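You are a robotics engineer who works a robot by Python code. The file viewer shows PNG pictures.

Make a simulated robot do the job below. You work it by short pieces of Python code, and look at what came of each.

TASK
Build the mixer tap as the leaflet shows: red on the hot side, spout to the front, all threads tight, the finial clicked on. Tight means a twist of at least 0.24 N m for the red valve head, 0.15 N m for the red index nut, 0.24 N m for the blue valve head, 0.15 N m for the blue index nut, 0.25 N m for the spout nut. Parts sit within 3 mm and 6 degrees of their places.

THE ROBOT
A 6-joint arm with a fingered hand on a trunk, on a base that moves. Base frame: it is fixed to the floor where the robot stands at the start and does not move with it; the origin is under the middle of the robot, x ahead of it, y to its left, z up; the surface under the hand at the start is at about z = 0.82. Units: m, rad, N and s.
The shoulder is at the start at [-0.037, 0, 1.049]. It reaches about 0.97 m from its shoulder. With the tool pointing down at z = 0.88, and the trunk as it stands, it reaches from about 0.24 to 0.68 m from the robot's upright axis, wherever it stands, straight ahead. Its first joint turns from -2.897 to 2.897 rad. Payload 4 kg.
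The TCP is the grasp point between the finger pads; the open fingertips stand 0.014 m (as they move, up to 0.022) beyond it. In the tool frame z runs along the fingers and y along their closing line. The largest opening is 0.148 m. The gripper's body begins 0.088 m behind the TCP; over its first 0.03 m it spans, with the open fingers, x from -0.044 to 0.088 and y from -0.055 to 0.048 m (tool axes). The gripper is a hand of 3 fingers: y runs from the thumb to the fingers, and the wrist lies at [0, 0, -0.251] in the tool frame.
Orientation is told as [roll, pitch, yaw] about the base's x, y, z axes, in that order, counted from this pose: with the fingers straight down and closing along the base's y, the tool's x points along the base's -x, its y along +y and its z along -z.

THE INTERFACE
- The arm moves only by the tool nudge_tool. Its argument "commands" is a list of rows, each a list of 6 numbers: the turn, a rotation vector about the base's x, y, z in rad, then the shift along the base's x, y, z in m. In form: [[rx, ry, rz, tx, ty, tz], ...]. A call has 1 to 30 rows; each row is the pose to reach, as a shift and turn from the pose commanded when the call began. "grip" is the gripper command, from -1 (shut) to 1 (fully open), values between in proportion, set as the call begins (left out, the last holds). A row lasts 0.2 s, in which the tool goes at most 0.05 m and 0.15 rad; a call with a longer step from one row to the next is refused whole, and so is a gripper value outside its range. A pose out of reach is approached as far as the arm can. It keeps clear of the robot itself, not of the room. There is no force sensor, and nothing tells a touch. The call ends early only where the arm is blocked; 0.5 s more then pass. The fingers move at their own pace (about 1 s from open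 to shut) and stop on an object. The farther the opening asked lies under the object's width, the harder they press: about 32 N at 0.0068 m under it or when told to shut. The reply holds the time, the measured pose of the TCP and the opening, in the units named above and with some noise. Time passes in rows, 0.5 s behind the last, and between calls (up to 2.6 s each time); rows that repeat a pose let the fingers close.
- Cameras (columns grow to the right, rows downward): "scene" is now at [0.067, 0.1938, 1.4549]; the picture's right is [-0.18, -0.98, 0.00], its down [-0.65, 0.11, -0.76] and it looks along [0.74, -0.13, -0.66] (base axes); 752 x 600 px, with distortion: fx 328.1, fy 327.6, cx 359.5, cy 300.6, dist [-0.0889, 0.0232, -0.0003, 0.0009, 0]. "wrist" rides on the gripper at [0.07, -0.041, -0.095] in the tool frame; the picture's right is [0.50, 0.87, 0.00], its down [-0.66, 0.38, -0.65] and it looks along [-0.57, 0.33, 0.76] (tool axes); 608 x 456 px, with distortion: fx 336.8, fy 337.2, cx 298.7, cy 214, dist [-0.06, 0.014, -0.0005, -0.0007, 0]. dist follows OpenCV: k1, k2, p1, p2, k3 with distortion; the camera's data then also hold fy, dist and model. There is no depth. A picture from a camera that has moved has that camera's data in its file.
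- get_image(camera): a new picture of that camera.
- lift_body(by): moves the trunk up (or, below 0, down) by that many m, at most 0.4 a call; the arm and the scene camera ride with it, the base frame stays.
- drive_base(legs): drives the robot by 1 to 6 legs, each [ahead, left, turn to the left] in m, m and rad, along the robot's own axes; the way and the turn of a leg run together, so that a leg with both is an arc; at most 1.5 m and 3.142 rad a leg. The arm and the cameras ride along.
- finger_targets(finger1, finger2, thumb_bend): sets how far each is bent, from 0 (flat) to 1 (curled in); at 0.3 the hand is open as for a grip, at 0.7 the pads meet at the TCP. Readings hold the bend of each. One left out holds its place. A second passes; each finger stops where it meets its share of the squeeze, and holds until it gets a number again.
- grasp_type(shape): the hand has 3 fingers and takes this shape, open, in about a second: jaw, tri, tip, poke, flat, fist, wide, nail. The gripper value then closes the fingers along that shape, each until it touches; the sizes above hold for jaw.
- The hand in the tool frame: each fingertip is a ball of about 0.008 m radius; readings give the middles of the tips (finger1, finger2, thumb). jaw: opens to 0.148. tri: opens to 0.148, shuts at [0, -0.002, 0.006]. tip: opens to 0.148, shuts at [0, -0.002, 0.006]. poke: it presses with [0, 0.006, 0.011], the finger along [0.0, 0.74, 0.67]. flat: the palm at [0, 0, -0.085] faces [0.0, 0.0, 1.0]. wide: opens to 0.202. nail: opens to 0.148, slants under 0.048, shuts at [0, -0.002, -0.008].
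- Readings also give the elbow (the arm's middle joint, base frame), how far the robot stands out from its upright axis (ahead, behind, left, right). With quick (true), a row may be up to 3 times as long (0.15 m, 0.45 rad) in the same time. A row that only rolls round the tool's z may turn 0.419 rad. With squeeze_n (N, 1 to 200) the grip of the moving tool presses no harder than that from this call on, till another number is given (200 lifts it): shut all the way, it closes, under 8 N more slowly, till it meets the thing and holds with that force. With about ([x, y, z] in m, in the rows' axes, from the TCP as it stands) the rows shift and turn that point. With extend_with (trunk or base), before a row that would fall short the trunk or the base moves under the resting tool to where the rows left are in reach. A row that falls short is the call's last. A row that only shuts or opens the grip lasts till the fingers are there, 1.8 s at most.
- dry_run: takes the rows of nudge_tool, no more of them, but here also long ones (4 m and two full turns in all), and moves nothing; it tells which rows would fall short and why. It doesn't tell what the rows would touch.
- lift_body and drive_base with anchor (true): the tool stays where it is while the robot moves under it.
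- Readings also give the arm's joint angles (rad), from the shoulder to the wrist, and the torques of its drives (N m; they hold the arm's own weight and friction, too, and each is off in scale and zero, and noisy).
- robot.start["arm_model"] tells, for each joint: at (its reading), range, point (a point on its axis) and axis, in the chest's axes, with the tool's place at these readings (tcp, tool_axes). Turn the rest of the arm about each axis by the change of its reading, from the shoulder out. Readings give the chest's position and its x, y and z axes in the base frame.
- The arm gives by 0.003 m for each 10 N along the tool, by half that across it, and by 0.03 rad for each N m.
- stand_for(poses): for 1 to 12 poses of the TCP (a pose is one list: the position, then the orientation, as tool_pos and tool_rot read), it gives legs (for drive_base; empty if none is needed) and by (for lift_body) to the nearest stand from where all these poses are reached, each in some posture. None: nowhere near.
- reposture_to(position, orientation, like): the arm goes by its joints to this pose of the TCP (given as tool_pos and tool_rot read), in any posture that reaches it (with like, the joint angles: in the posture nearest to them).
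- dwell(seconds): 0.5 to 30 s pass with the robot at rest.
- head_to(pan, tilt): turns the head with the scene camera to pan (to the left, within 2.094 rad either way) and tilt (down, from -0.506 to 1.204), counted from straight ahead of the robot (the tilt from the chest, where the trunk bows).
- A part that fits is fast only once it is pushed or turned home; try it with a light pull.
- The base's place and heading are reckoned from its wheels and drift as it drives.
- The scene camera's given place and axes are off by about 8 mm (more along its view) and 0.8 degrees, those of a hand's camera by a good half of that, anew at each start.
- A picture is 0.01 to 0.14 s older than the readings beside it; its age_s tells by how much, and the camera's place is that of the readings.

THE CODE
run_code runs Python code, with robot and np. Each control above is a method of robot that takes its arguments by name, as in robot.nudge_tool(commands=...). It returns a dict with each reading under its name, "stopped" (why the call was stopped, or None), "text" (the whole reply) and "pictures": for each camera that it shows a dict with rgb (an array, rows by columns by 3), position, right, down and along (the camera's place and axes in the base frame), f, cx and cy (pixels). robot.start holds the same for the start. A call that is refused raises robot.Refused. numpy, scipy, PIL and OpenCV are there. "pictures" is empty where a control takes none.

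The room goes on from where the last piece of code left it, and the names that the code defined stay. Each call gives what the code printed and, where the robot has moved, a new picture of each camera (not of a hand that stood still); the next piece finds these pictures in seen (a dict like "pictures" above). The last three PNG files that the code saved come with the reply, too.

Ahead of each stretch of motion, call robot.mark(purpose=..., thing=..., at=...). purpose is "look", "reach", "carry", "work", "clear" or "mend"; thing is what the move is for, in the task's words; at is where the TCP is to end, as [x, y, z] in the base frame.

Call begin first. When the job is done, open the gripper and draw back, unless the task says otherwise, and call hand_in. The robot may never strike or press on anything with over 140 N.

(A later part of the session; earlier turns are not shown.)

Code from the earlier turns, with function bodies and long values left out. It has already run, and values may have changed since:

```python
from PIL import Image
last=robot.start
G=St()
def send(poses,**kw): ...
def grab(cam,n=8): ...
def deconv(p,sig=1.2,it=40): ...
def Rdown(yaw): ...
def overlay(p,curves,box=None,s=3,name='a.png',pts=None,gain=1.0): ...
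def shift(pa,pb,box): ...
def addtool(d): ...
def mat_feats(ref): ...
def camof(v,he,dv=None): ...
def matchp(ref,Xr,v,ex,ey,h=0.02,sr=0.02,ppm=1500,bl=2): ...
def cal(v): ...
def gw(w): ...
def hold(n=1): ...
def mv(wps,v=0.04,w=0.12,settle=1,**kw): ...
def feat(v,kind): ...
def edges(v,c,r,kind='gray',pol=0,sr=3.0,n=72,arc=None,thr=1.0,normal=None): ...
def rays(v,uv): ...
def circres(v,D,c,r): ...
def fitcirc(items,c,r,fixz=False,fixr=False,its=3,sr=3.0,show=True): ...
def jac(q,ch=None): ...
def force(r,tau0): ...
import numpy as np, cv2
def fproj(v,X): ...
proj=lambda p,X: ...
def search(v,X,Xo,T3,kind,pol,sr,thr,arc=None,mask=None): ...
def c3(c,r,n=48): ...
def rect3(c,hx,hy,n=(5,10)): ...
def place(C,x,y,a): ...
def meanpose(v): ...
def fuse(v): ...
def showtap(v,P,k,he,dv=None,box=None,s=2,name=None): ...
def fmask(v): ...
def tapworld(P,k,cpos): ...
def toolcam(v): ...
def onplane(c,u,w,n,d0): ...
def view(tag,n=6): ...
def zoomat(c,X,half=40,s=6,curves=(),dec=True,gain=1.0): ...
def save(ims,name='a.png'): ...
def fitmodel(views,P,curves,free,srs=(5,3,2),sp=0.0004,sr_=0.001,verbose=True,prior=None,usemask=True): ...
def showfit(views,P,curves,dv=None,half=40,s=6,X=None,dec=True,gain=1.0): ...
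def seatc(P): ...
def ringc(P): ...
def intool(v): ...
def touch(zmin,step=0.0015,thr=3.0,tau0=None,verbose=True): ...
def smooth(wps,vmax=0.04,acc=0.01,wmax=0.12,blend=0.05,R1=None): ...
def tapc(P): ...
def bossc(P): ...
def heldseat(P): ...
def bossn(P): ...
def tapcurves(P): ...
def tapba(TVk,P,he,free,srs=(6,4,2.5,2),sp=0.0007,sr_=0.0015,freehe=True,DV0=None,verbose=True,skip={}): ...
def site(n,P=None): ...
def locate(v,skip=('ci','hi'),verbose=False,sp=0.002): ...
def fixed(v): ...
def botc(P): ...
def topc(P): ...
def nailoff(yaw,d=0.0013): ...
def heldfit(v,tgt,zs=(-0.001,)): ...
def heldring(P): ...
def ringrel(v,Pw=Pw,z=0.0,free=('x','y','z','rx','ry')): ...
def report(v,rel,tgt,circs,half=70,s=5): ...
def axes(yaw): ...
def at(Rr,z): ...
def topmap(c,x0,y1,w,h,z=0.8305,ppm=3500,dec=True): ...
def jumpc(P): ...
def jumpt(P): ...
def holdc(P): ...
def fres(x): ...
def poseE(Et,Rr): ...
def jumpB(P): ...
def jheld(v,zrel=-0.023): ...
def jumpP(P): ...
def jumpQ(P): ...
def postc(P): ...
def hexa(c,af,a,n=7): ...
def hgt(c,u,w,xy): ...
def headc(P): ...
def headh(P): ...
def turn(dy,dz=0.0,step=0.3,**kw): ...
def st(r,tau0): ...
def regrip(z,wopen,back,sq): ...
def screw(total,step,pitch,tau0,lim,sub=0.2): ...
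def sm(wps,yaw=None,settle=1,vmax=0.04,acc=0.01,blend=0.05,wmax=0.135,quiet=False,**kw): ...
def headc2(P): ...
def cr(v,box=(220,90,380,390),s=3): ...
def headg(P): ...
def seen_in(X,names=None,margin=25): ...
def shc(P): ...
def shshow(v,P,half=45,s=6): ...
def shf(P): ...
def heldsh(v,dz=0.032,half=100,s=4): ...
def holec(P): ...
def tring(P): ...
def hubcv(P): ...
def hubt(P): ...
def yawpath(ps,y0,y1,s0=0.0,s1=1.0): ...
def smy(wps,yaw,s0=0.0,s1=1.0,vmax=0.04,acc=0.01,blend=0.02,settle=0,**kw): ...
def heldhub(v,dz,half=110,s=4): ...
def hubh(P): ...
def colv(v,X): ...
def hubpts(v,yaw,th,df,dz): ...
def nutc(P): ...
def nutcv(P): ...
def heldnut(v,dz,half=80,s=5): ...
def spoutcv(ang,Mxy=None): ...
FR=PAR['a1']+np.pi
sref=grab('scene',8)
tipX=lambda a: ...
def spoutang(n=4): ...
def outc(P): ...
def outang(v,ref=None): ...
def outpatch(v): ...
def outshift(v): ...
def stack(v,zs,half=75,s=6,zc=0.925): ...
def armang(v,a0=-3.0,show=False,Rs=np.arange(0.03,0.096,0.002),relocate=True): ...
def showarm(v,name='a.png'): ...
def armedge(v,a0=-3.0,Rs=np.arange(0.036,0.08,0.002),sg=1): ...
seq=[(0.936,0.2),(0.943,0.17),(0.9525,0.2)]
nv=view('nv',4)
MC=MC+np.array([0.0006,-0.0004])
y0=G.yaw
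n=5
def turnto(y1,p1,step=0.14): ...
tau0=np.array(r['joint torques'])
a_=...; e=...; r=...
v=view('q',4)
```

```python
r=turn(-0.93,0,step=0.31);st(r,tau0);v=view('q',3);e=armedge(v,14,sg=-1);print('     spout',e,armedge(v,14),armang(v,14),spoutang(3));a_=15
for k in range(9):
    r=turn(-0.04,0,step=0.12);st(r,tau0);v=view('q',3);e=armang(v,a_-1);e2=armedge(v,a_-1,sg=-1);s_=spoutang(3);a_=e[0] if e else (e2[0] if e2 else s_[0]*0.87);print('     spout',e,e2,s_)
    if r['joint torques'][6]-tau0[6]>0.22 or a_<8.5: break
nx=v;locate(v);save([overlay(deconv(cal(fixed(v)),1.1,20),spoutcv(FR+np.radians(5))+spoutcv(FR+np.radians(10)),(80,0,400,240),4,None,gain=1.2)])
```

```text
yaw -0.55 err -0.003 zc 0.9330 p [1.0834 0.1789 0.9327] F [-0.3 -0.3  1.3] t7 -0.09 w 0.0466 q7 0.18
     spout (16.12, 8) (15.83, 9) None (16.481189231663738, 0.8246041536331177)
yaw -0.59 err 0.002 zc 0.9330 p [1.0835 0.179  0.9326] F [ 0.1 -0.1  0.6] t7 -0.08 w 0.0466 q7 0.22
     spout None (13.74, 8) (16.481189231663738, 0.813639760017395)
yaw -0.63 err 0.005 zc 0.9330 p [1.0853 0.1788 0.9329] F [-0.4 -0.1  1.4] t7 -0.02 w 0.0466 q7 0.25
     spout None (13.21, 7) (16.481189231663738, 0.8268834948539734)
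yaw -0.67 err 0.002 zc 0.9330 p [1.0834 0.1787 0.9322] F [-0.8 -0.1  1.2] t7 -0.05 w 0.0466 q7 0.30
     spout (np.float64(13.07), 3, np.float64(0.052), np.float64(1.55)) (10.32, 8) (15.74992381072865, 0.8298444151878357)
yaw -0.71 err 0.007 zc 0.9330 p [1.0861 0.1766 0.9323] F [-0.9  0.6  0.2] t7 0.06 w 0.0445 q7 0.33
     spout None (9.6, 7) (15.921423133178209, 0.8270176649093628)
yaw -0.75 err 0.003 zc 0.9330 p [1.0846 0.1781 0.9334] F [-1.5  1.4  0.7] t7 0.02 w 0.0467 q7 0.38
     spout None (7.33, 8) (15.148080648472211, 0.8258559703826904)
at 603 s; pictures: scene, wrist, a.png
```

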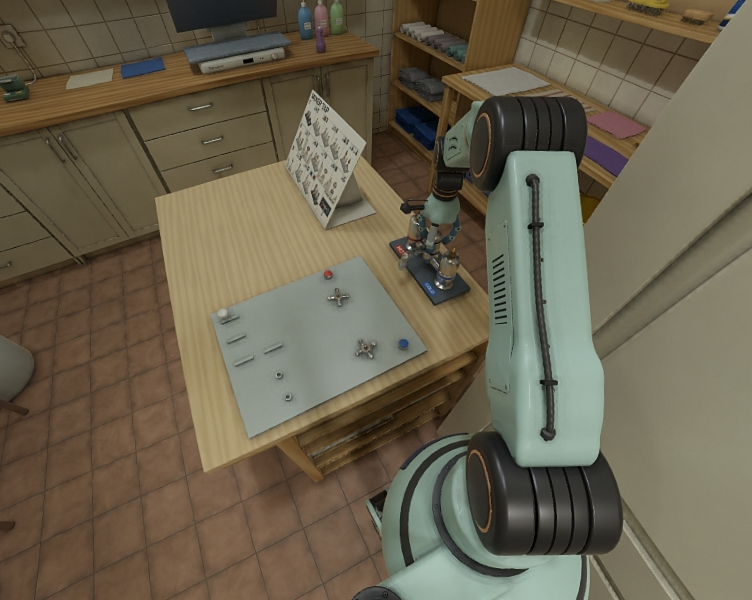

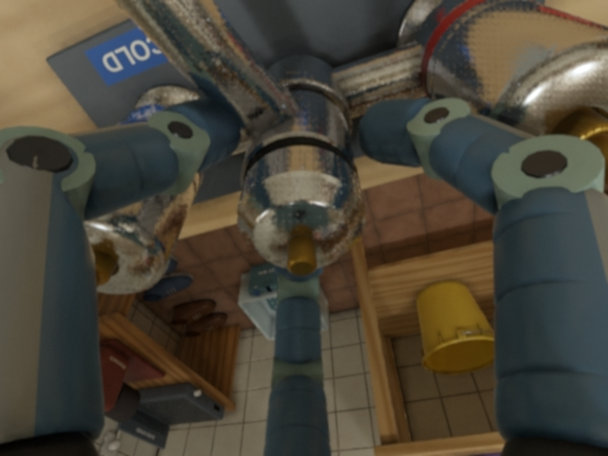

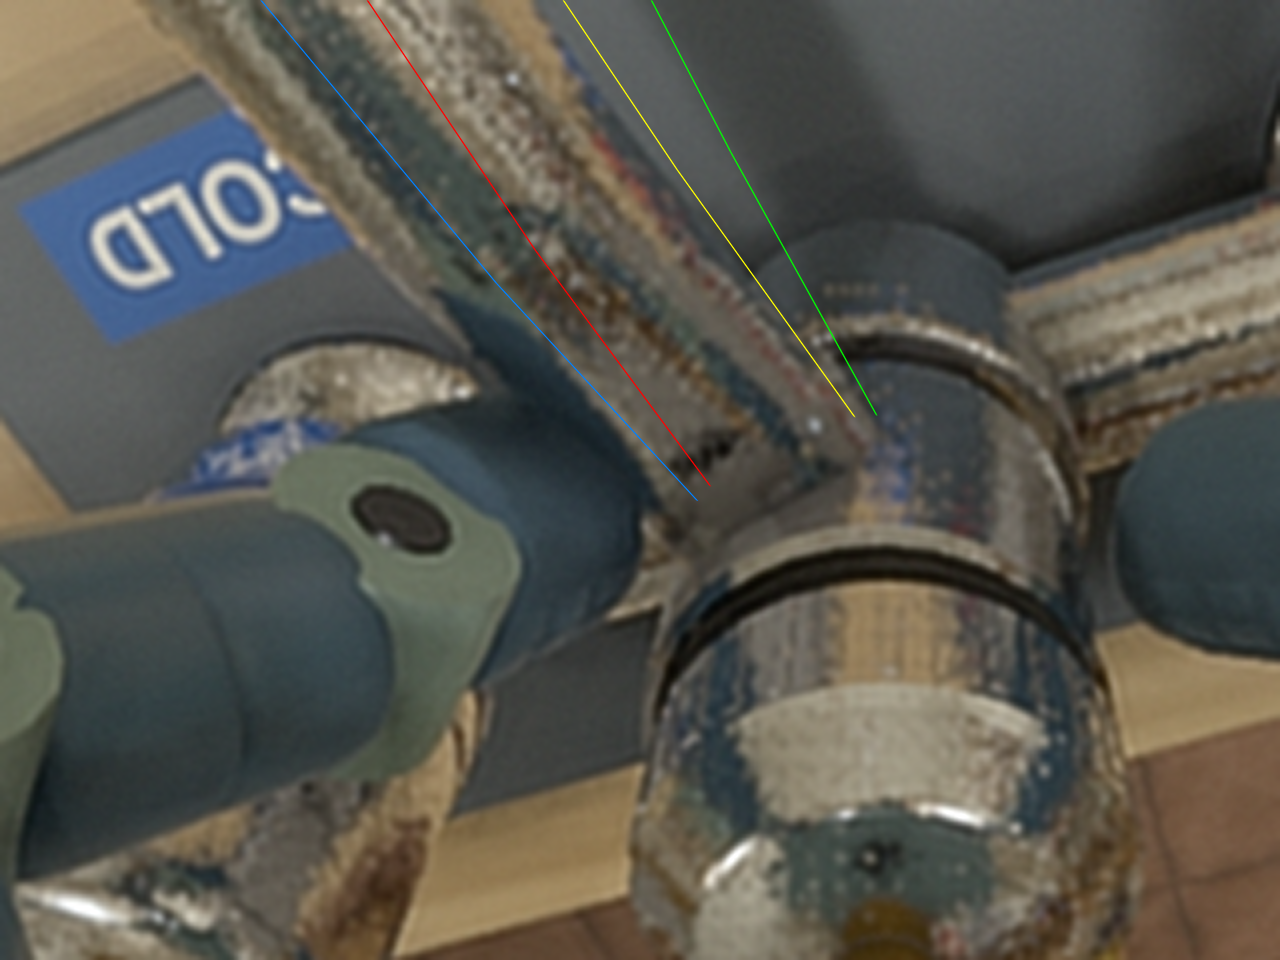

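```python
for k in range(9):
    r=turn(-0.035,0,step=0.12);st(r,tau0);s_=spoutang(2);print('     spout',s_)
    if r['joint torques'][6]-tau0[6]>0.22 or s_[0]<11: break
r=turn(0.12,0.002,step=0.12)
v=view('q',3);print(spoutang(4),armang(v,7),armedge(v,7))
nx=v;locate(v);save([overlay(deconv(cal(fixed(v)),1.1,20),spoutcv(FR+np.radians(5))+spoutcv(FR+np.radians(10)),(80,0,400,240),4,None,gain=1.2)])
```

```text
yaw -0.79 err 0.007 zc 0.9330 p [1.0851 0.1785 0.9336] F [-1.5  2.   1.1] t7 0.01 w 0.0472 q7 0.41
     spout (12.527131613226002, 0.8241528272628784)
yaw -0.82 err 0.006 zc 0.9330 p [1.0842 0.1783 0.9337] F [-1.3  1.3  1.1] t7 0.04 w 0.0468 q7 0.44
     spout (10.077681900429356, 0.8246461749076843)
(11.15194596626357, 0.8565680384635925) None (7.11, 9)
at 605 s; pictures: scene, wrist, a.png
```

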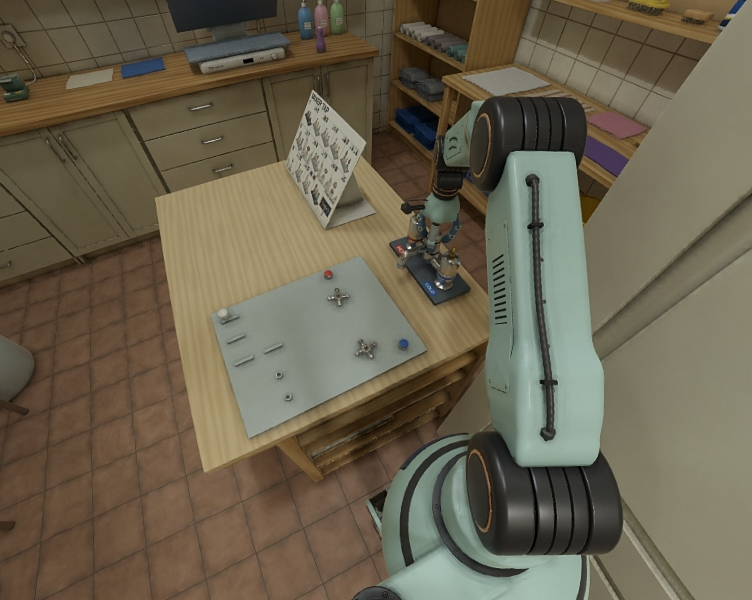

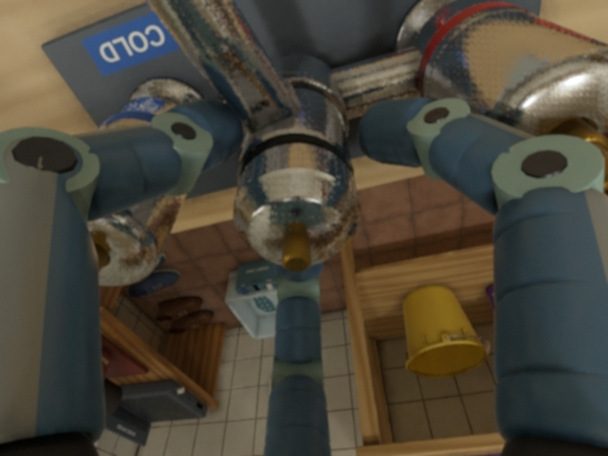

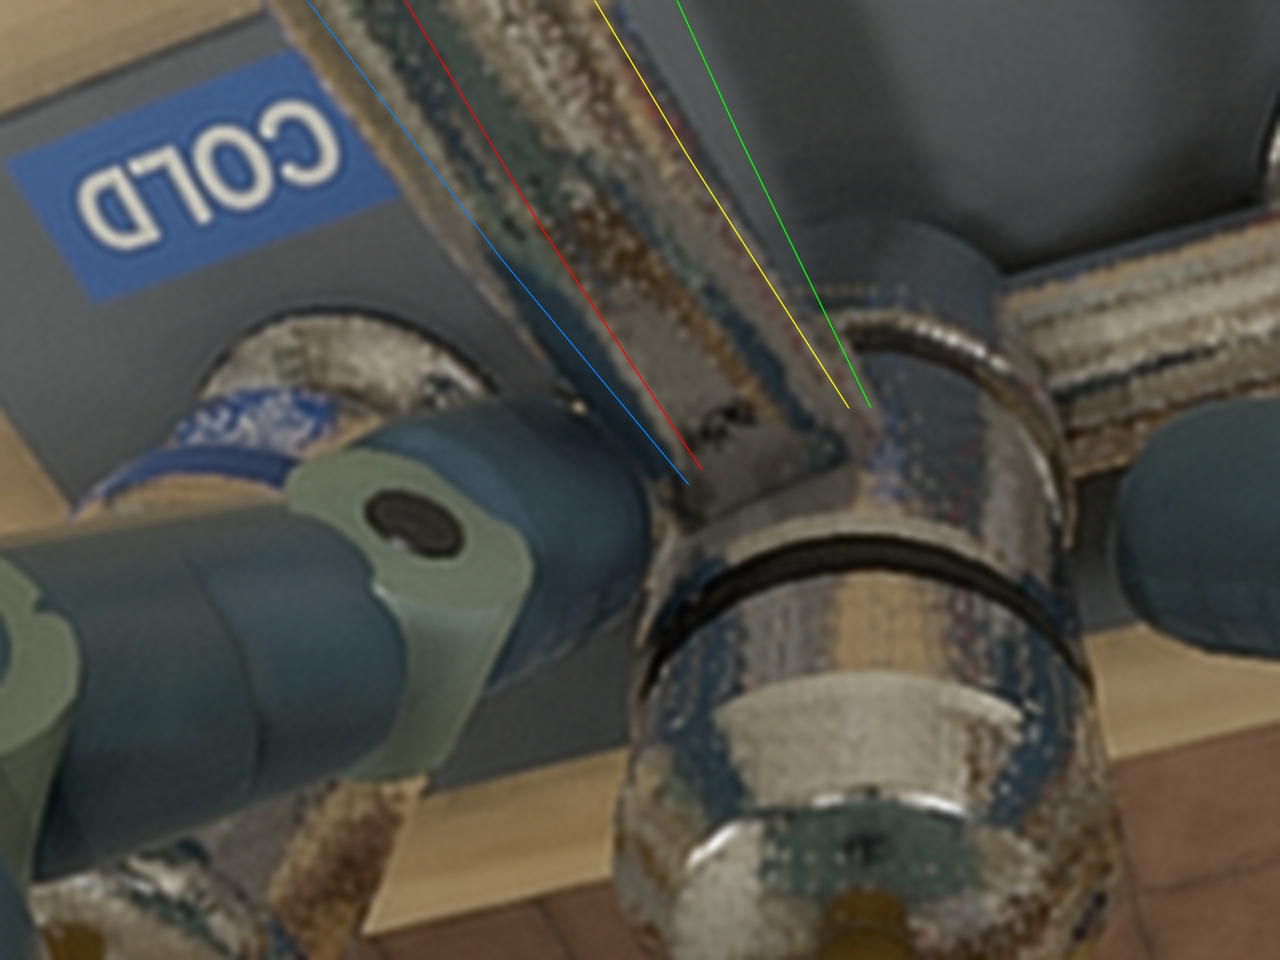

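```python
r=turn(-0.13,-0.002,step=0.07);print(spoutang(2))
for k in range(5):
    r=turn(-0.025,0,step=0.12);st(r,tau0);s_=spoutang(2);print('     spout',s_)
    if r['joint torques'][6]-tau0[6]>0.22 or s_[0]<7.6: break
y0=G.yaw;p0=G.p.copy()
r=send([(p0+[0,0,0.002],Rdown(y0+0.1)),(p0+[0.0003,0,0.009],Rdown(y0+0.22)),(np.r_[MC,0.9525],Rdown(y0+0.35))]);G.yaw=y0+0.35
v=view('q',3);print(spoutang(4),armang(v,7),armedge(v,7))
nx=v;locate(v);save([overlay(deconv(cal(fixed(v)),1.1,20),spoutcv(FR+np.radians(5))+spoutcv(FR+np.radians(10)),(80,0,400,240),4,None,gain=1.2)])
```

```text
(9.948259641750699, 0.817019522190094)
yaw -0.86 err 0.003 zc 0.9330 p [1.0849 0.1768 0.9335] F [-1.6  1.8  0. ] t7 0.00 w 0.0463 q7 0.48
     spout (9.818837383072045, 0.8251289129257202)
yaw -0.88 err 0.004 zc 0.9330 p [1.0853 0.1763 0.9337] F [-1.3  2.   0.3] t7 0.10 w 0.0463 q7 0.50
     spout (9.517915801943825, 0.8365726470947266)
yaw -0.91 err 0.007 zc 0.9330 p [1.0864 0.1775 0.9352] F [-2.   2.7 -1.3] t7 0.06 w 0.0442 q7 0.53
     spout (7.197888347825835, 0.7745254635810852)
(9.647338060622483, 0.8455802202224731) (np.float64(8.45), 5, np.float64(0.038), np.float64(-0.15)) (6.06, 4)
at 609 s; pictures: scene, wrist, a.png
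```

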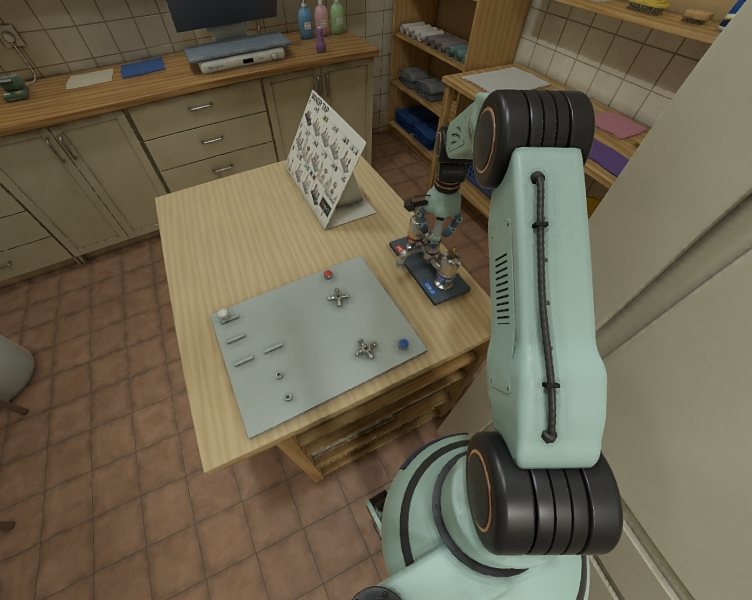

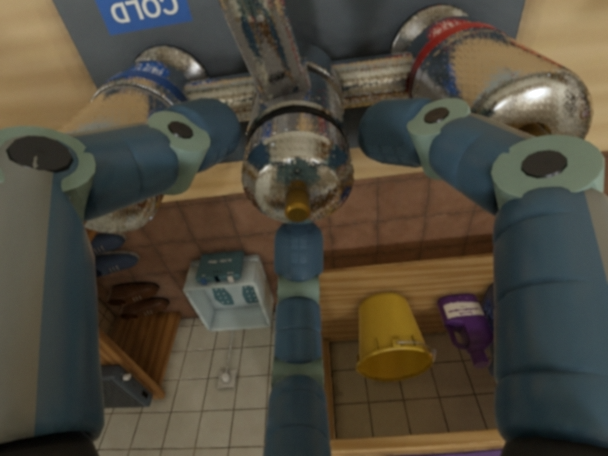

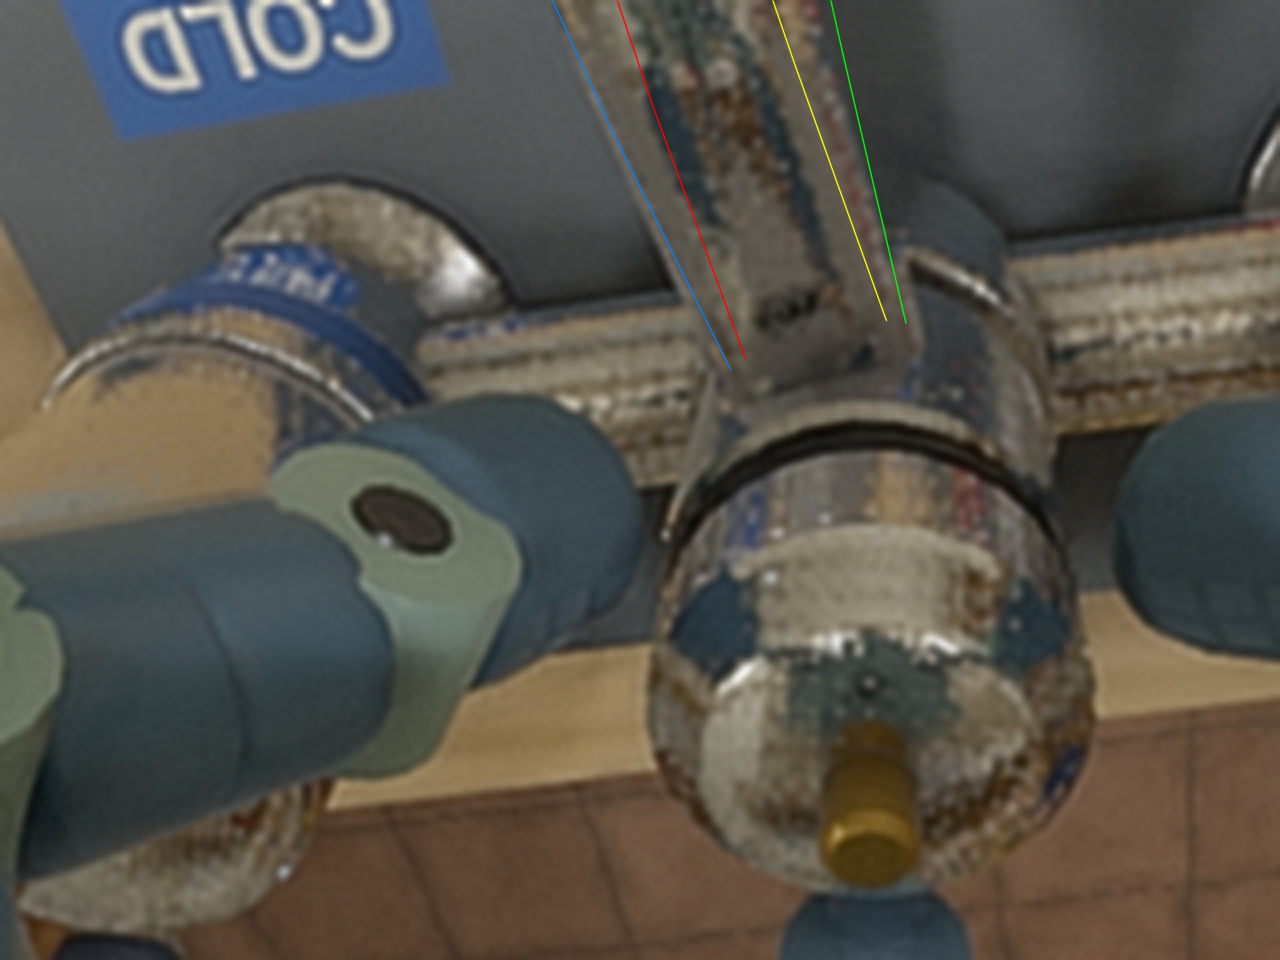

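```python
robot.mark(purpose='work',thing='spout nut',at=[float(MC[0]),float(MC[1]),0.9515])
r=turn(2.3-G.yaw,0,step=0.41);tau0=np.array(r['joint torques']);tau0[6]=-0.04
r=send(hold(2),grip=-1,squeeze_n=38);st(r,tau0)
r=turn(-2.1,-0.0012,step=0.3);st(r,tau0);print('     spout',spoutang(2))
for k in range(8):
    r=turn(-0.3 if k<2 else -0.17,-0.0001,step=0.3);st(r,tau0);s_=spoutang(2);print('     spout',s_)
    t7=r['joint torques'][6]-tau0[6]
    if t7>0.62 or (t7>0.45 and s_[0]<2.5): break
r=turn(0.1,0,grip=gw(0.05));r=send(hold(1));print(r['width'])
nv=view('nv',4);print('released',armang(nv,2),spoutang(4))
locate(nv);save([overlay(deconv(cal(fixed(nv)),1.1,20),spoutcv(FR)+spoutcv(FR+np.radians(5)),(120,0,440,240),4,None,gain=1.2)])
```

```text
yaw 2.30 err -0.003 zc 0.9525 p [1.084  0.1775 0.9508] F [1.3 1.6 3.6] t7 -0.06 w 0.0329 q7 -2.68
yaw 0.20 err 0.004 zc 0.9513 p [1.0846 0.1791 0.9514] F [-0.6 -0.2  0.1] t7 0.07 w 0.0331 q7 -0.58
     spout (4.748438635029187, 0.8713421821594238)
yaw -0.10 err 0.008 zc 0.9512 p [1.0854 0.1779 0.9518] F [-3.2 -0.5  0.6] t7 0.26 w 0.0330 q7 -0.28
     spout (3.845673891644534, 0.8694025278091431)
yaw -0.40 err 0.013 zc 0.9511 p [1.0867 0.1784 0.951 ] F [-4.9 -0.9 -0.1] t7 0.45 w 0.0327 q7 0.01
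     spout (1.0532255339487615, 0.8938029408454895)
yaw -0.57 err 0.015 zc 0.9510 p [1.0864 0.1781 0.9521] F [-3.1 -0.8 -0. ] t7 0.14 w 0.0312 q7 0.18
     spout (-4.531671181442784, 0.8534194231033325)
yaw -0.74 err 0.004 zc 0.9509 p [1.089  0.1767 0.954 ] F [-10.4   4.3  -6.2] t7 0.20 w 0.0314 q7 0.36
     spout (-5.133514343699218, 0.8376566767692566)
yaw -0.91 err 0.009 zc 0.9508 p [1.088  0.1769 0.9536] F [-8.5  6.6 -6.2] t7 0.45 w 0.0312 q7 0.53
     spout (-5.6059352472769985, 0.8368782997131348)
yaw -1.08 err 0.019 zc 0.9507 p [1.088  0.1758 0.952 ] F [-8.8  7.4 -2.8] t7 0.76 w 0.0303 q7 0.69
     spout (-5.476512988598343, 0.8215256929397583)
0.0511
released None (-5.046169148791471, 0.8151003122329712)
at 621 s; pictures: scene, wrist, a.png
```

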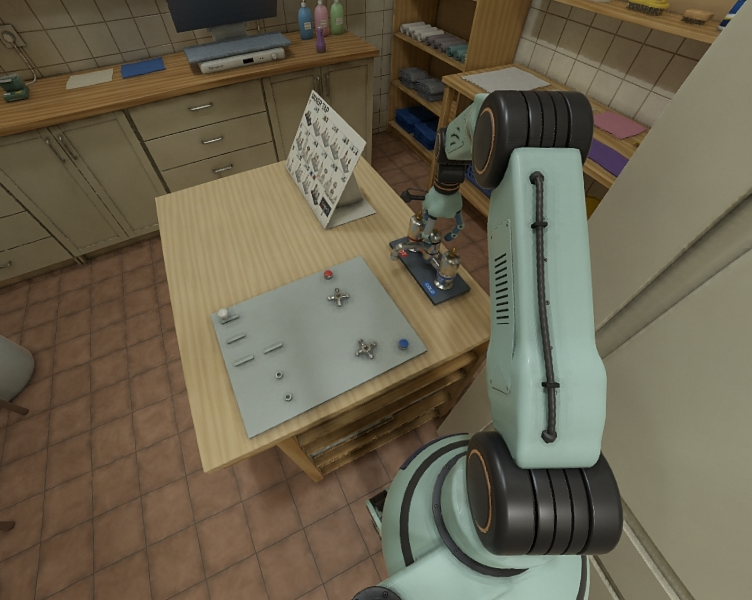

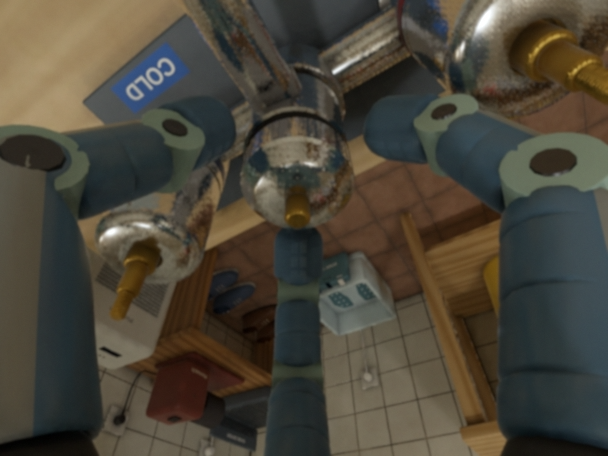

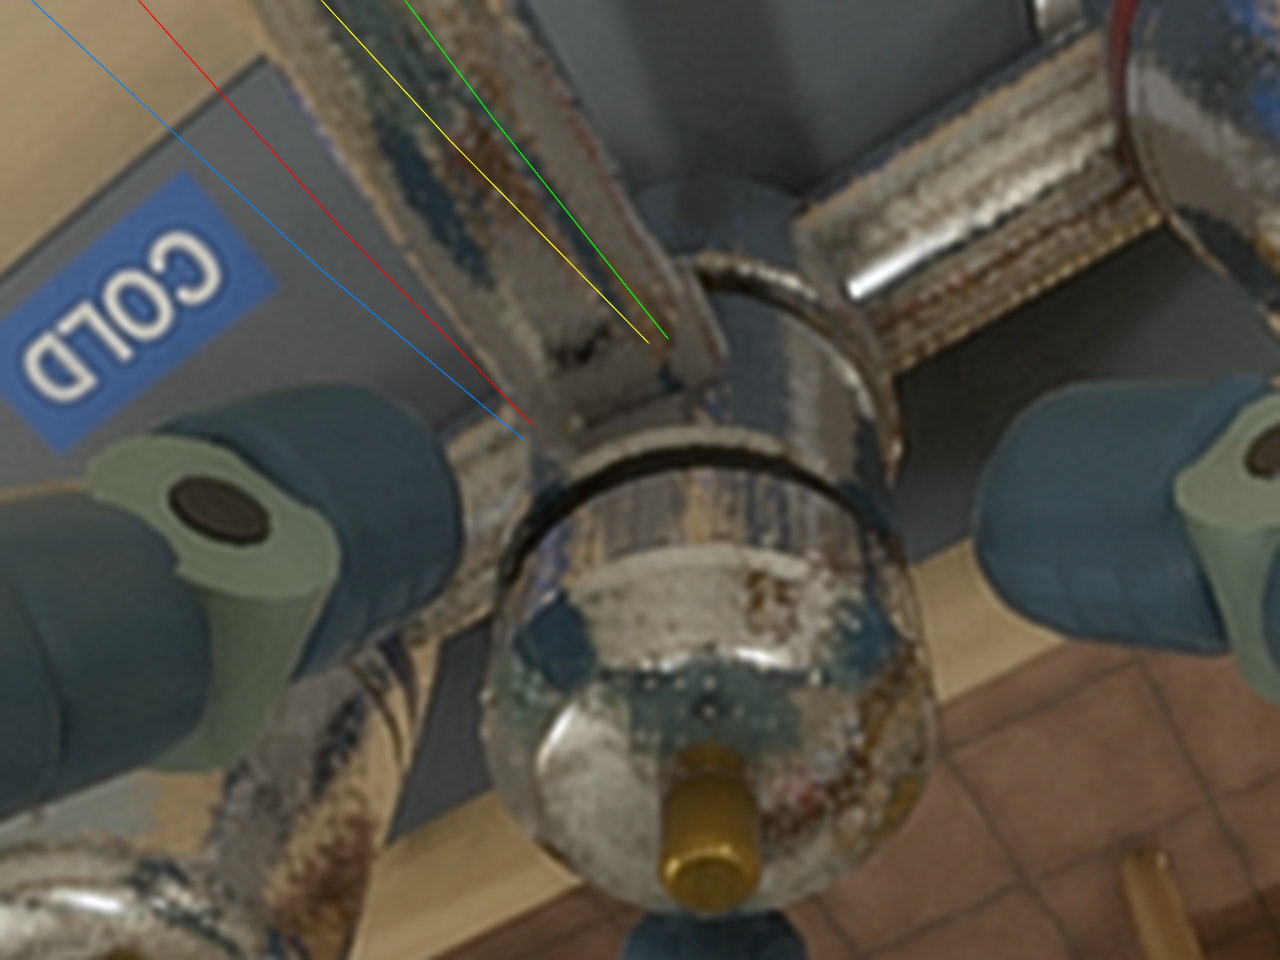

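```python
print(nv['pt'],nv['P'],np.degrees(nv['dv'][3:]),G.p)
s_=grab('scene',8)
print('plate shift px',shift(sref,s_,(420,278,472,306)),shift(sref,s_,(385,236,400,250)),'mat',shift(sref,s_,(320,262,360,312)))
save([overlay(p_s,[np.array([tipX(FR)])],(380,205,480,310),8,None) for p_s in(sref,s_)])
```

```text
[1.0854 0.179  0.9509] [1.0852 0.1786 0.951 ] [-0.014   0.0111 -0.0105] [1.0846 0.1793 0.9507]
plate shift px [ 0.0144 -0.0147] [-0.2089 -0.333 ] mat [ 0.103 -0.012]
at 621 s; pictures: a.png
```

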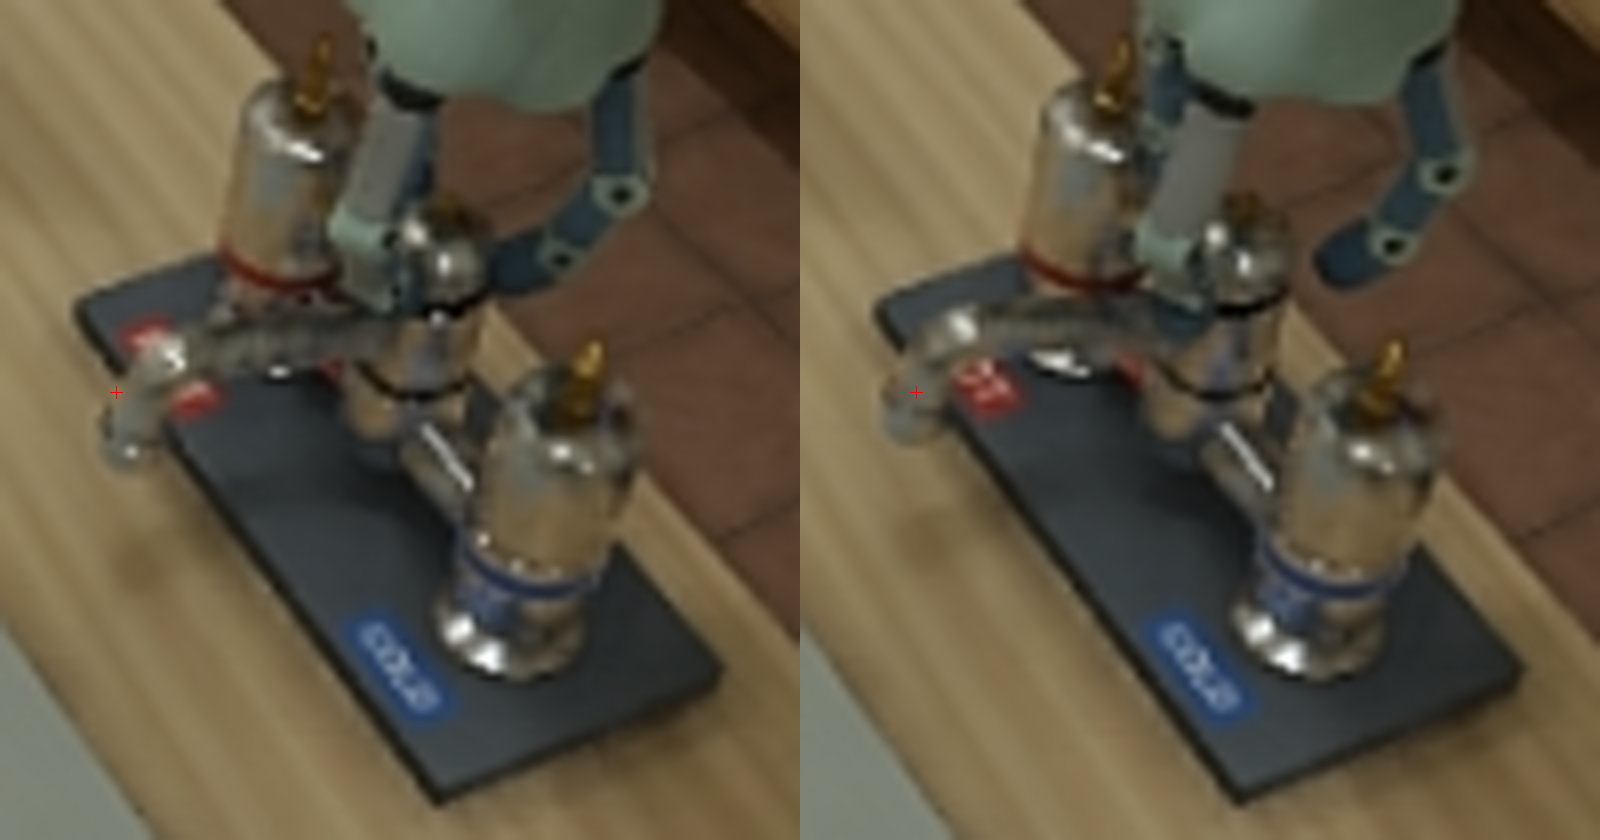

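```python
robot.mark(purpose='mend',thing='spout nut',at=[float(MC[0]),float(MC[1]),0.951])
r=turn(-2.62-G.yaw,0,step=0.41);tau0=np.array(r['joint torques']);tau0[6]=-0.04
r=send(hold(2),grip=-1,squeeze_n=38);st(r,tau0)
for k in range(3): r=turn(0.2,0,step=0.2);st(r,tau0);print('     spout',spoutang(2))
r=turn(1.95,0.0008,step=0.28);st(r,tau0);print('     spout',spoutang(2))
robot.mark(purpose='mend',thing='spout',at=[float(MC[0]),float(MC[1]),0.933])
r=send(hold(2),grip=gw(0.046))
r=sm([[MC[0]-0.0006,MC[1],0.933]],vmax=0.006,acc=0.004,settle=0);tau0=np.array(r['joint torques']);tau0[6]=-0.04
for dy in(0.3,0.15,0.12,0.1):
    r=turn(dy,0,step=0.1);st(r,tau0);s_=spoutang(2);print('     spout',s_)
    if r['joint torques'][6]-tau0[6]<-0.25 or s_[0]>23: break
y0=G.yaw;p0=G.p.copy()
r=send([(p0+[0,0,0.002],Rdown(y0-0.1)),(p0+[0.0003,0,0.009],Rdown(y0-0.12)),(np.r_[MC,0.9515],Rdown(y0-0.05))]);G.yaw=y0-0.05
v=view('q',3);print(spoutang(4),armang(v,24),armedge(v,24))
ny=v;locate(v);save([overlay(deconv(cal(fixed(v)),1.1,20),spoutcv(FR+np.radians(20))+spoutcv(FR+np.radians(25)),(200,0,520,240),4,None,gain=1.2)])
```

```text
yaw -2.62 err 0.004 zc 0.9507 p [1.0851 0.1782 0.951 ] F [-3.1 -1.1  1.2] t7 0.00 w 0.0321 q7 2.24
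yaw -2.42 err -0.006 zc 0.9507 p [1.0872 0.1795 0.9508] F [-5.6 -3.8 -0.6] t7 -0.30 w 0.0318 q7 2.05
     spout (-3.4574071156085684, 0.8533908128738403)
yaw -2.22 err -0.014 zc 0.9507 p [1.0878 0.1817 0.9512] F [-6.2 -6.7 -0.7] t7 -0.47 w 0.0314 q7 1.85
     spout (-0.7943810165914511, 0.9207388758659363)
yaw -2.02 err -0.016 zc 0.9507 p [1.0855 0.1807 0.9507] F [-1.7 -7.6  0.4] t7 -0.58 w 0.0316 q7 1.66
     spout (5.308204733514715, 0.8017418384552002)
yaw -0.07 err -0.000 zc 0.9515 p [1.0848 0.1768 0.9507] F [2.8 2.4 0.4] t7 -0.19 w 0.0311 q7 -0.30
     spout (11.281368224942225, 0.8875746726989746)
5 p [1.0848 0.1801 0.9325] rpy [ 0.002 -0.003 -0.072] w 0.0469 q [ 0.47  0.86  0.    1.31  0.04  0.91 -0.3 ] stop None t 631.1
yaw 0.23 err 0.002 zc 0.9330 p [1.0842 0.1777 0.9331] F [-0.1 -0.3  1.6] t7 0.08 w 0.0469 q7 -0.61
     spout (9.948259641750699, 0.8310713768005371)
yaw 0.38 err -0.004 zc 0.9330 p [1.0844 0.1783 0.9339] F [ 0.2 -1.8  1.6] t7 -0.08 w 0.0468 q7 -0.75
     spout (11.452867547391788, 0.8813461661338806)
yaw 0.50 err -0.000 zc 0.9330 p [1.0847 0.1792 0.9338] F [ 1.  -2.4  0.1] t7 -0.09 w 0.0469 q7 -0.88
     spout (22.195508205733937, 0.785214364528656)
yaw 0.60 err -0.000 zc 0.9330 p [1.0843 0.1793 0.9336] F [ 0.8 -2.2 -0.3] t7 0.04 w 0.0465 q7 -0.98
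     spout (-0.32196011301367117, 0.770997166633606)
(-0.45138237169232637, 0.775250256061554) (np.float64(23.17), 6, np.float64(0.05), np.float64(-0.43)) (22.75, 8)
at 635 s; pictures: scene, wrist, a.png
```

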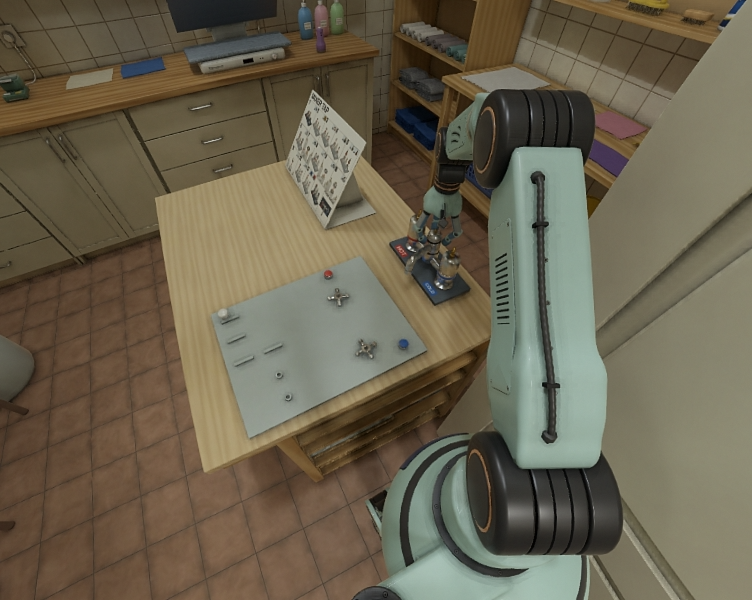

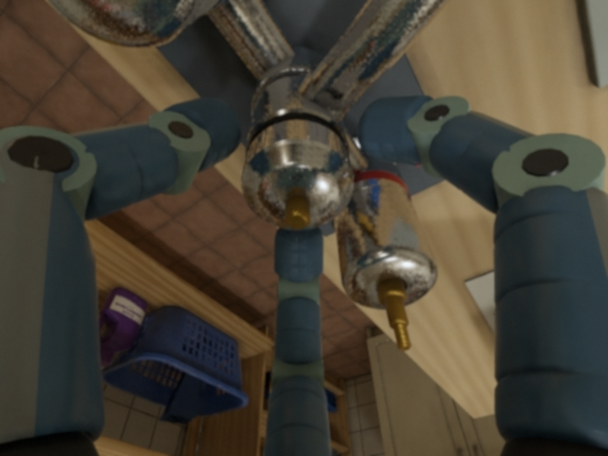

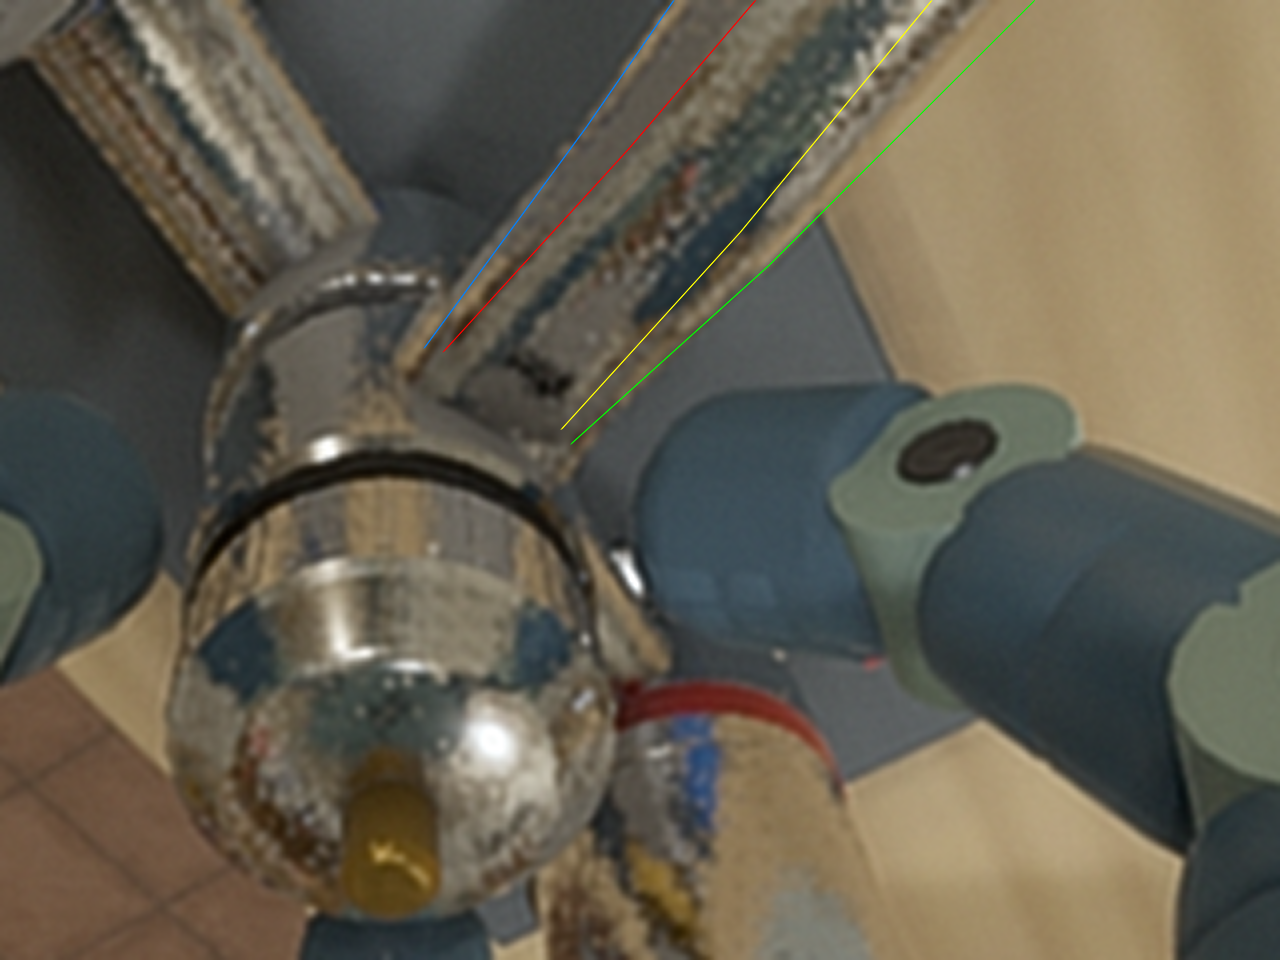

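```python
robot.mark(purpose='work',thing='spout nut',at=[float(MC[0]),float(MC[1]),0.951])
r=turn(2.42-G.yaw,0,step=0.41);tau0=np.array(r['joint torques']);tau0[6]=-0.04
r=send(hold(2),grip=-1,squeeze_n=42);st(r,tau0)
r=turn(-2.0,-0.0006,step=0.3);st(r,tau0);a_=20
def both(a0):
    v=view('q',2);e=armang(v,a0);e2=armedge(v,a0);s_=spoutang(2)
    a=s_[0]-1.3 if s_[1]>0.8 else (e[0] if e else (e2[0] if e2 else a0));print('     spout %.1f'%a,e,e2,s_);return a
a_=both(a_)
for k in range(9):
    r=turn(-0.25 if k<2 else -0.17,-0.00008,step=0.3);st(r,tau0);a_=both(a_-1)
    t7=r['joint torques'][6]-tau0[6]
    if t7>0.72 or (t7>0.55 and a_<3): break
r=turn(0.12,0,grip=gw(0.05));r=send(hold(1));print(r['width'])
nv=view('nv',4);print('released',armang(nv,a_),spoutang(4))
locate(nv);save([overlay(deconv(cal(fixed(nv)),1.1,20),spoutcv(FR+np.radians(a_-2.5))+spoutcv(FR+np.radians(a_+2.5)),(60,0,380,240),4,None,gain=1.2)])
```

```text
yaw 2.42 err -0.001 zc 0.9515 p [1.0853 0.1783 0.9495] F [-1.3  0.9  0.7] t7 -0.05 w 0.0327 q7 -2.80
yaw 0.42 err 0.001 zc 0.9509 p [1.0852 0.1776 0.9501] F [0.1 3.  2.4] t7 0.14 w 0.0321 q7 -0.80
     spout 22.2 (np.float64(22.16), 5, np.float64(0.048), np.float64(-0.6)) (20.85, 7) (-0.45138237169232637, 0.7753419876098633)
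yaw 0.17 err 0.005 zc 0.9508 p [1.0849 0.1779 0.9496] F [1.2 3.6 2.4] t7 0.37 w 0.0322 q7 -0.55
     spout 22.3 (np.float64(22.26), 10, np.float64(0.048), np.float64(-0.55)) (21.16, 7) (-0.45138237169232637, 0.7718992829322815)
yaw -0.08 err 0.010 zc 0.9507 p [1.0837 0.1786 0.9494] F [2.3 2.6 2.4] t7 0.49 w 0.0320 q7 -0.30
     spout 13.6 (np.float64(20.17), 3, np.float64(0.04), np.float64(-0.65)) (14.04, 5) (14.934504262251743, 0.8209350109100342)
yaw -0.25 err -0.003 zc 0.9507 p [1.0882 0.1747 0.9468] F [-8.5 11.9  5.7] t7 0.00 w 0.0260 q7 -0.12
     spout 10.2 (np.float64(12.48), 4, np.float64(0.036), np.float64(0.1)) (5.91, 3) (11.537021674933603, 0.8455535173416138)
yaw -0.42 err -0.004 zc 0.9506 p [1.0912 0.1707 0.9507] F [-14.3  21.2   0.6] t7 0.15 w 0.0083 q7 0.04
     spout 13.2 (np.float64(13.17), 4, np.float64(0.036), np.float64(-0.15)) None (13.42670528924472, 0.7603780627250671)
yaw -0.59 err 0.003 zc 0.9505 p [1.0904 0.1693 0.9501] F [-13.6  27.9  -5.6] t7 0.03 w 0.0031 q7 0.21
     spout 12.4 (np.float64(12.36), 5, np.float64(0.038), np.float64(-0.1)) None (11.10667783512673, 0.7979505062103271)
yaw -0.76 err 0.001 zc 0.9504 p [1.0907 0.1643 0.9522] F [-14.2  33.6  -4. ] t7 0.12 w 0.0000 q7 0.38
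     spout 12.7 (np.float64(12.66), 5, np.float64(0.038), np.float64(-0.75)) (7.29, 3) (10.977255576448073, 0.7667719125747681)
yaw -0.93 err -0.001 zc 0.9503 p [1.0909 0.1634 0.951 ] F [-13.7  45.4 -11.3] t7 0.11 w 0.0000 q7 0.56
     spout 13.4 (np.float64(13.38), 5, np.float64(0.04), np.float64(-0.75)) (8.11, 7) (8.145921222347328, 0.7303279042243958)
yaw -1.10 err -0.005 zc 0.9503 p [1.0851 0.1674 0.9544] F [ 1.1 27.7 -9.8] t7 0.11 w 0.0000 q7 0.73
     spout 21.2 None (21.21, 9) (7.327310606504489, 0.7507025599479675)
yaw -1.27 err -0.004 zc 0.9502 p [1.0847 0.166  0.9545] F [  3.2  32.9 -11.6] t7 0.10 w 0.0000 q7 0.89
     spout 26.3 None (26.27, 8) (9.731492188164296, 0.7235400080680847)
0.0699
released None (7.757654446311363, 0.7045801281929016)
at 650 s; pictures: scene, wrist, a.png
```

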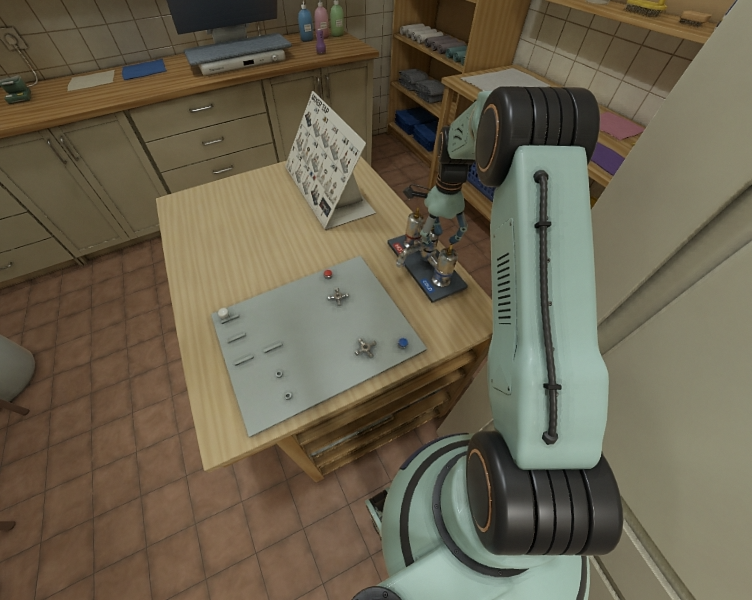

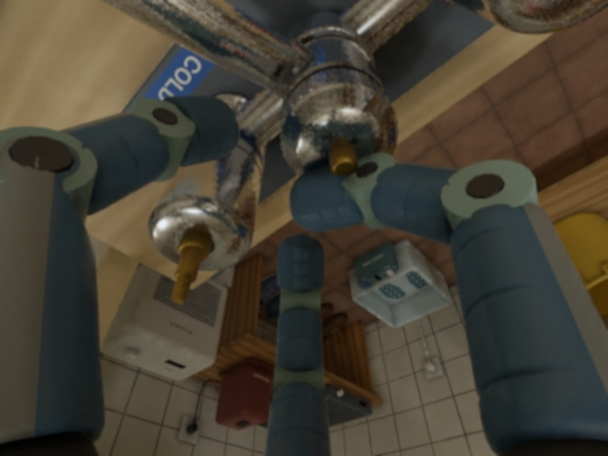

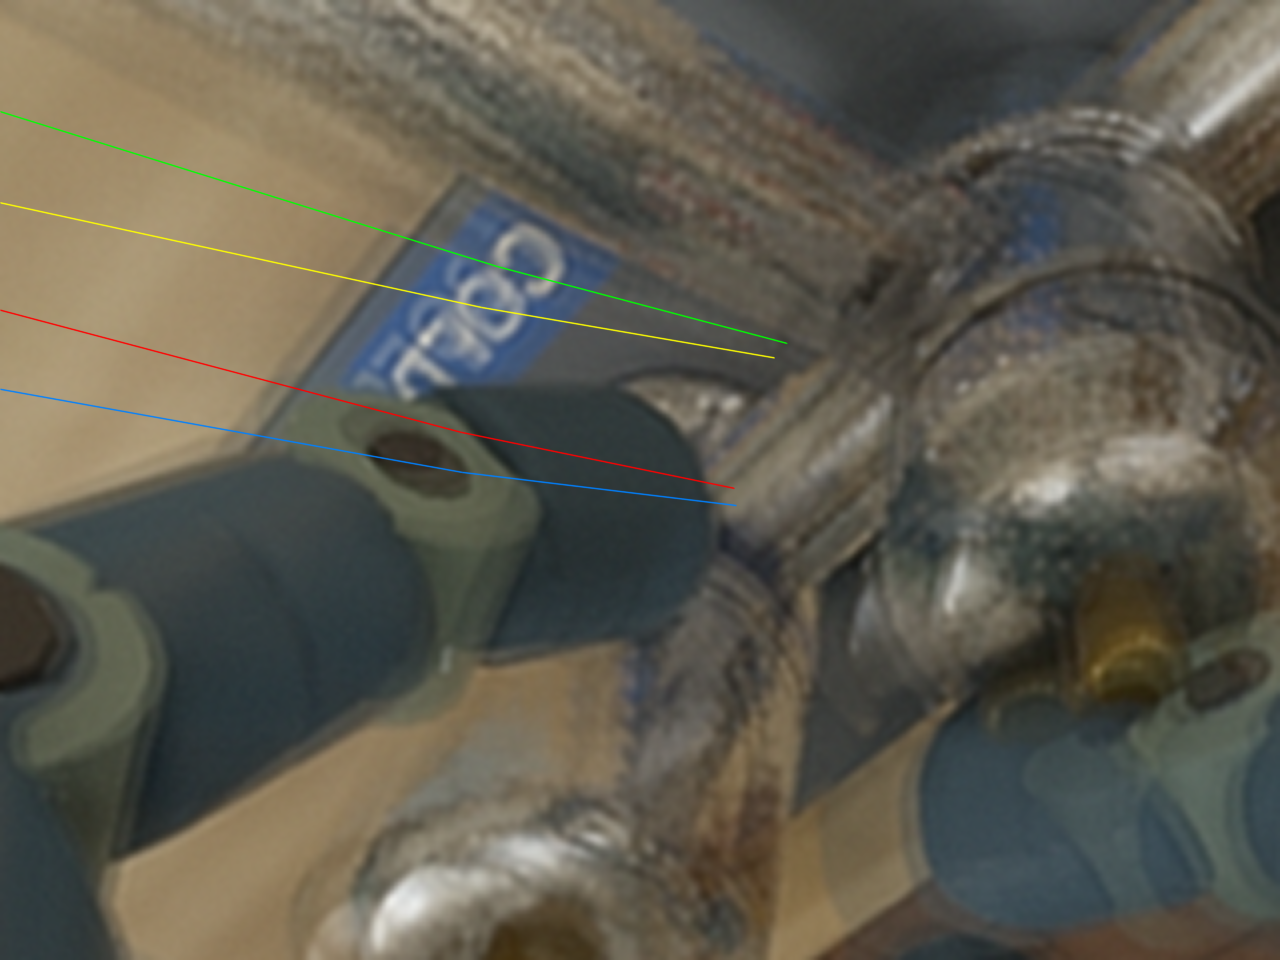

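```python
print(last['text'][:900]);print(G.p,G.yaw,force(last,tau0))
v=view('q',3);print(v['pt'])
s_=grab('scene',6)
save([overlay(p_s,[np.array([tipX(FR)])],(380,195,480,310),8,None) for p_s in(sref,s_)])
Image.fromarray(overlay(v,[],None,2,None,gain=1.2)).save('b.png')
```

```text
clock: 649.4
tool_pos: [1.0905, 0.1761, 0.9544]
tool_rot: [0.005, -0.001, -1.159]
width: 0.0699
shape: jaw
bend: [0.82, 0.71, 0.58]
fingertips: [[-0.0091, -0.0055, -0.0138], [-0.0096, 0.0023, 0.0008], [-0.0006, -0.0291, 0.0043]]
joint angles: [0.478, 0.834, 0.0, 1.3, 0.033, 0.944, 0.78]
joint torques: [-7.18, -20.49, 0.31, -5.18, 2.43, -0.58, -0.15]
elbow: [0.9785, -0.1026, 1.372]
joints allow a turn about the tool's z of: [2.094, -3.665]
trunk travel left (down, up): [-0.317, 0.0]
robot x, y, heading: [0.8706, -0.3973, 1.692]
stands out: [0.622, 0.26, 0.353, 0.339]
chest position: [0.8768, -0.4336, 1.1727]
chest axes: [[-0.1174, 0.9909, -0.0659], [-0.9931, -0.1176, 0.001], [-0.0067, 0.0655, 0.9978]]
head pan, tilt: [-0.45, 0.949]
[1.0846 0.1793 0.9502] -1.1500000000000004 [-10.605    6.5912  -7.9294]
[1.0897 0.1737 0.9557]
at 650 s; pictures: a.png, b.png
```

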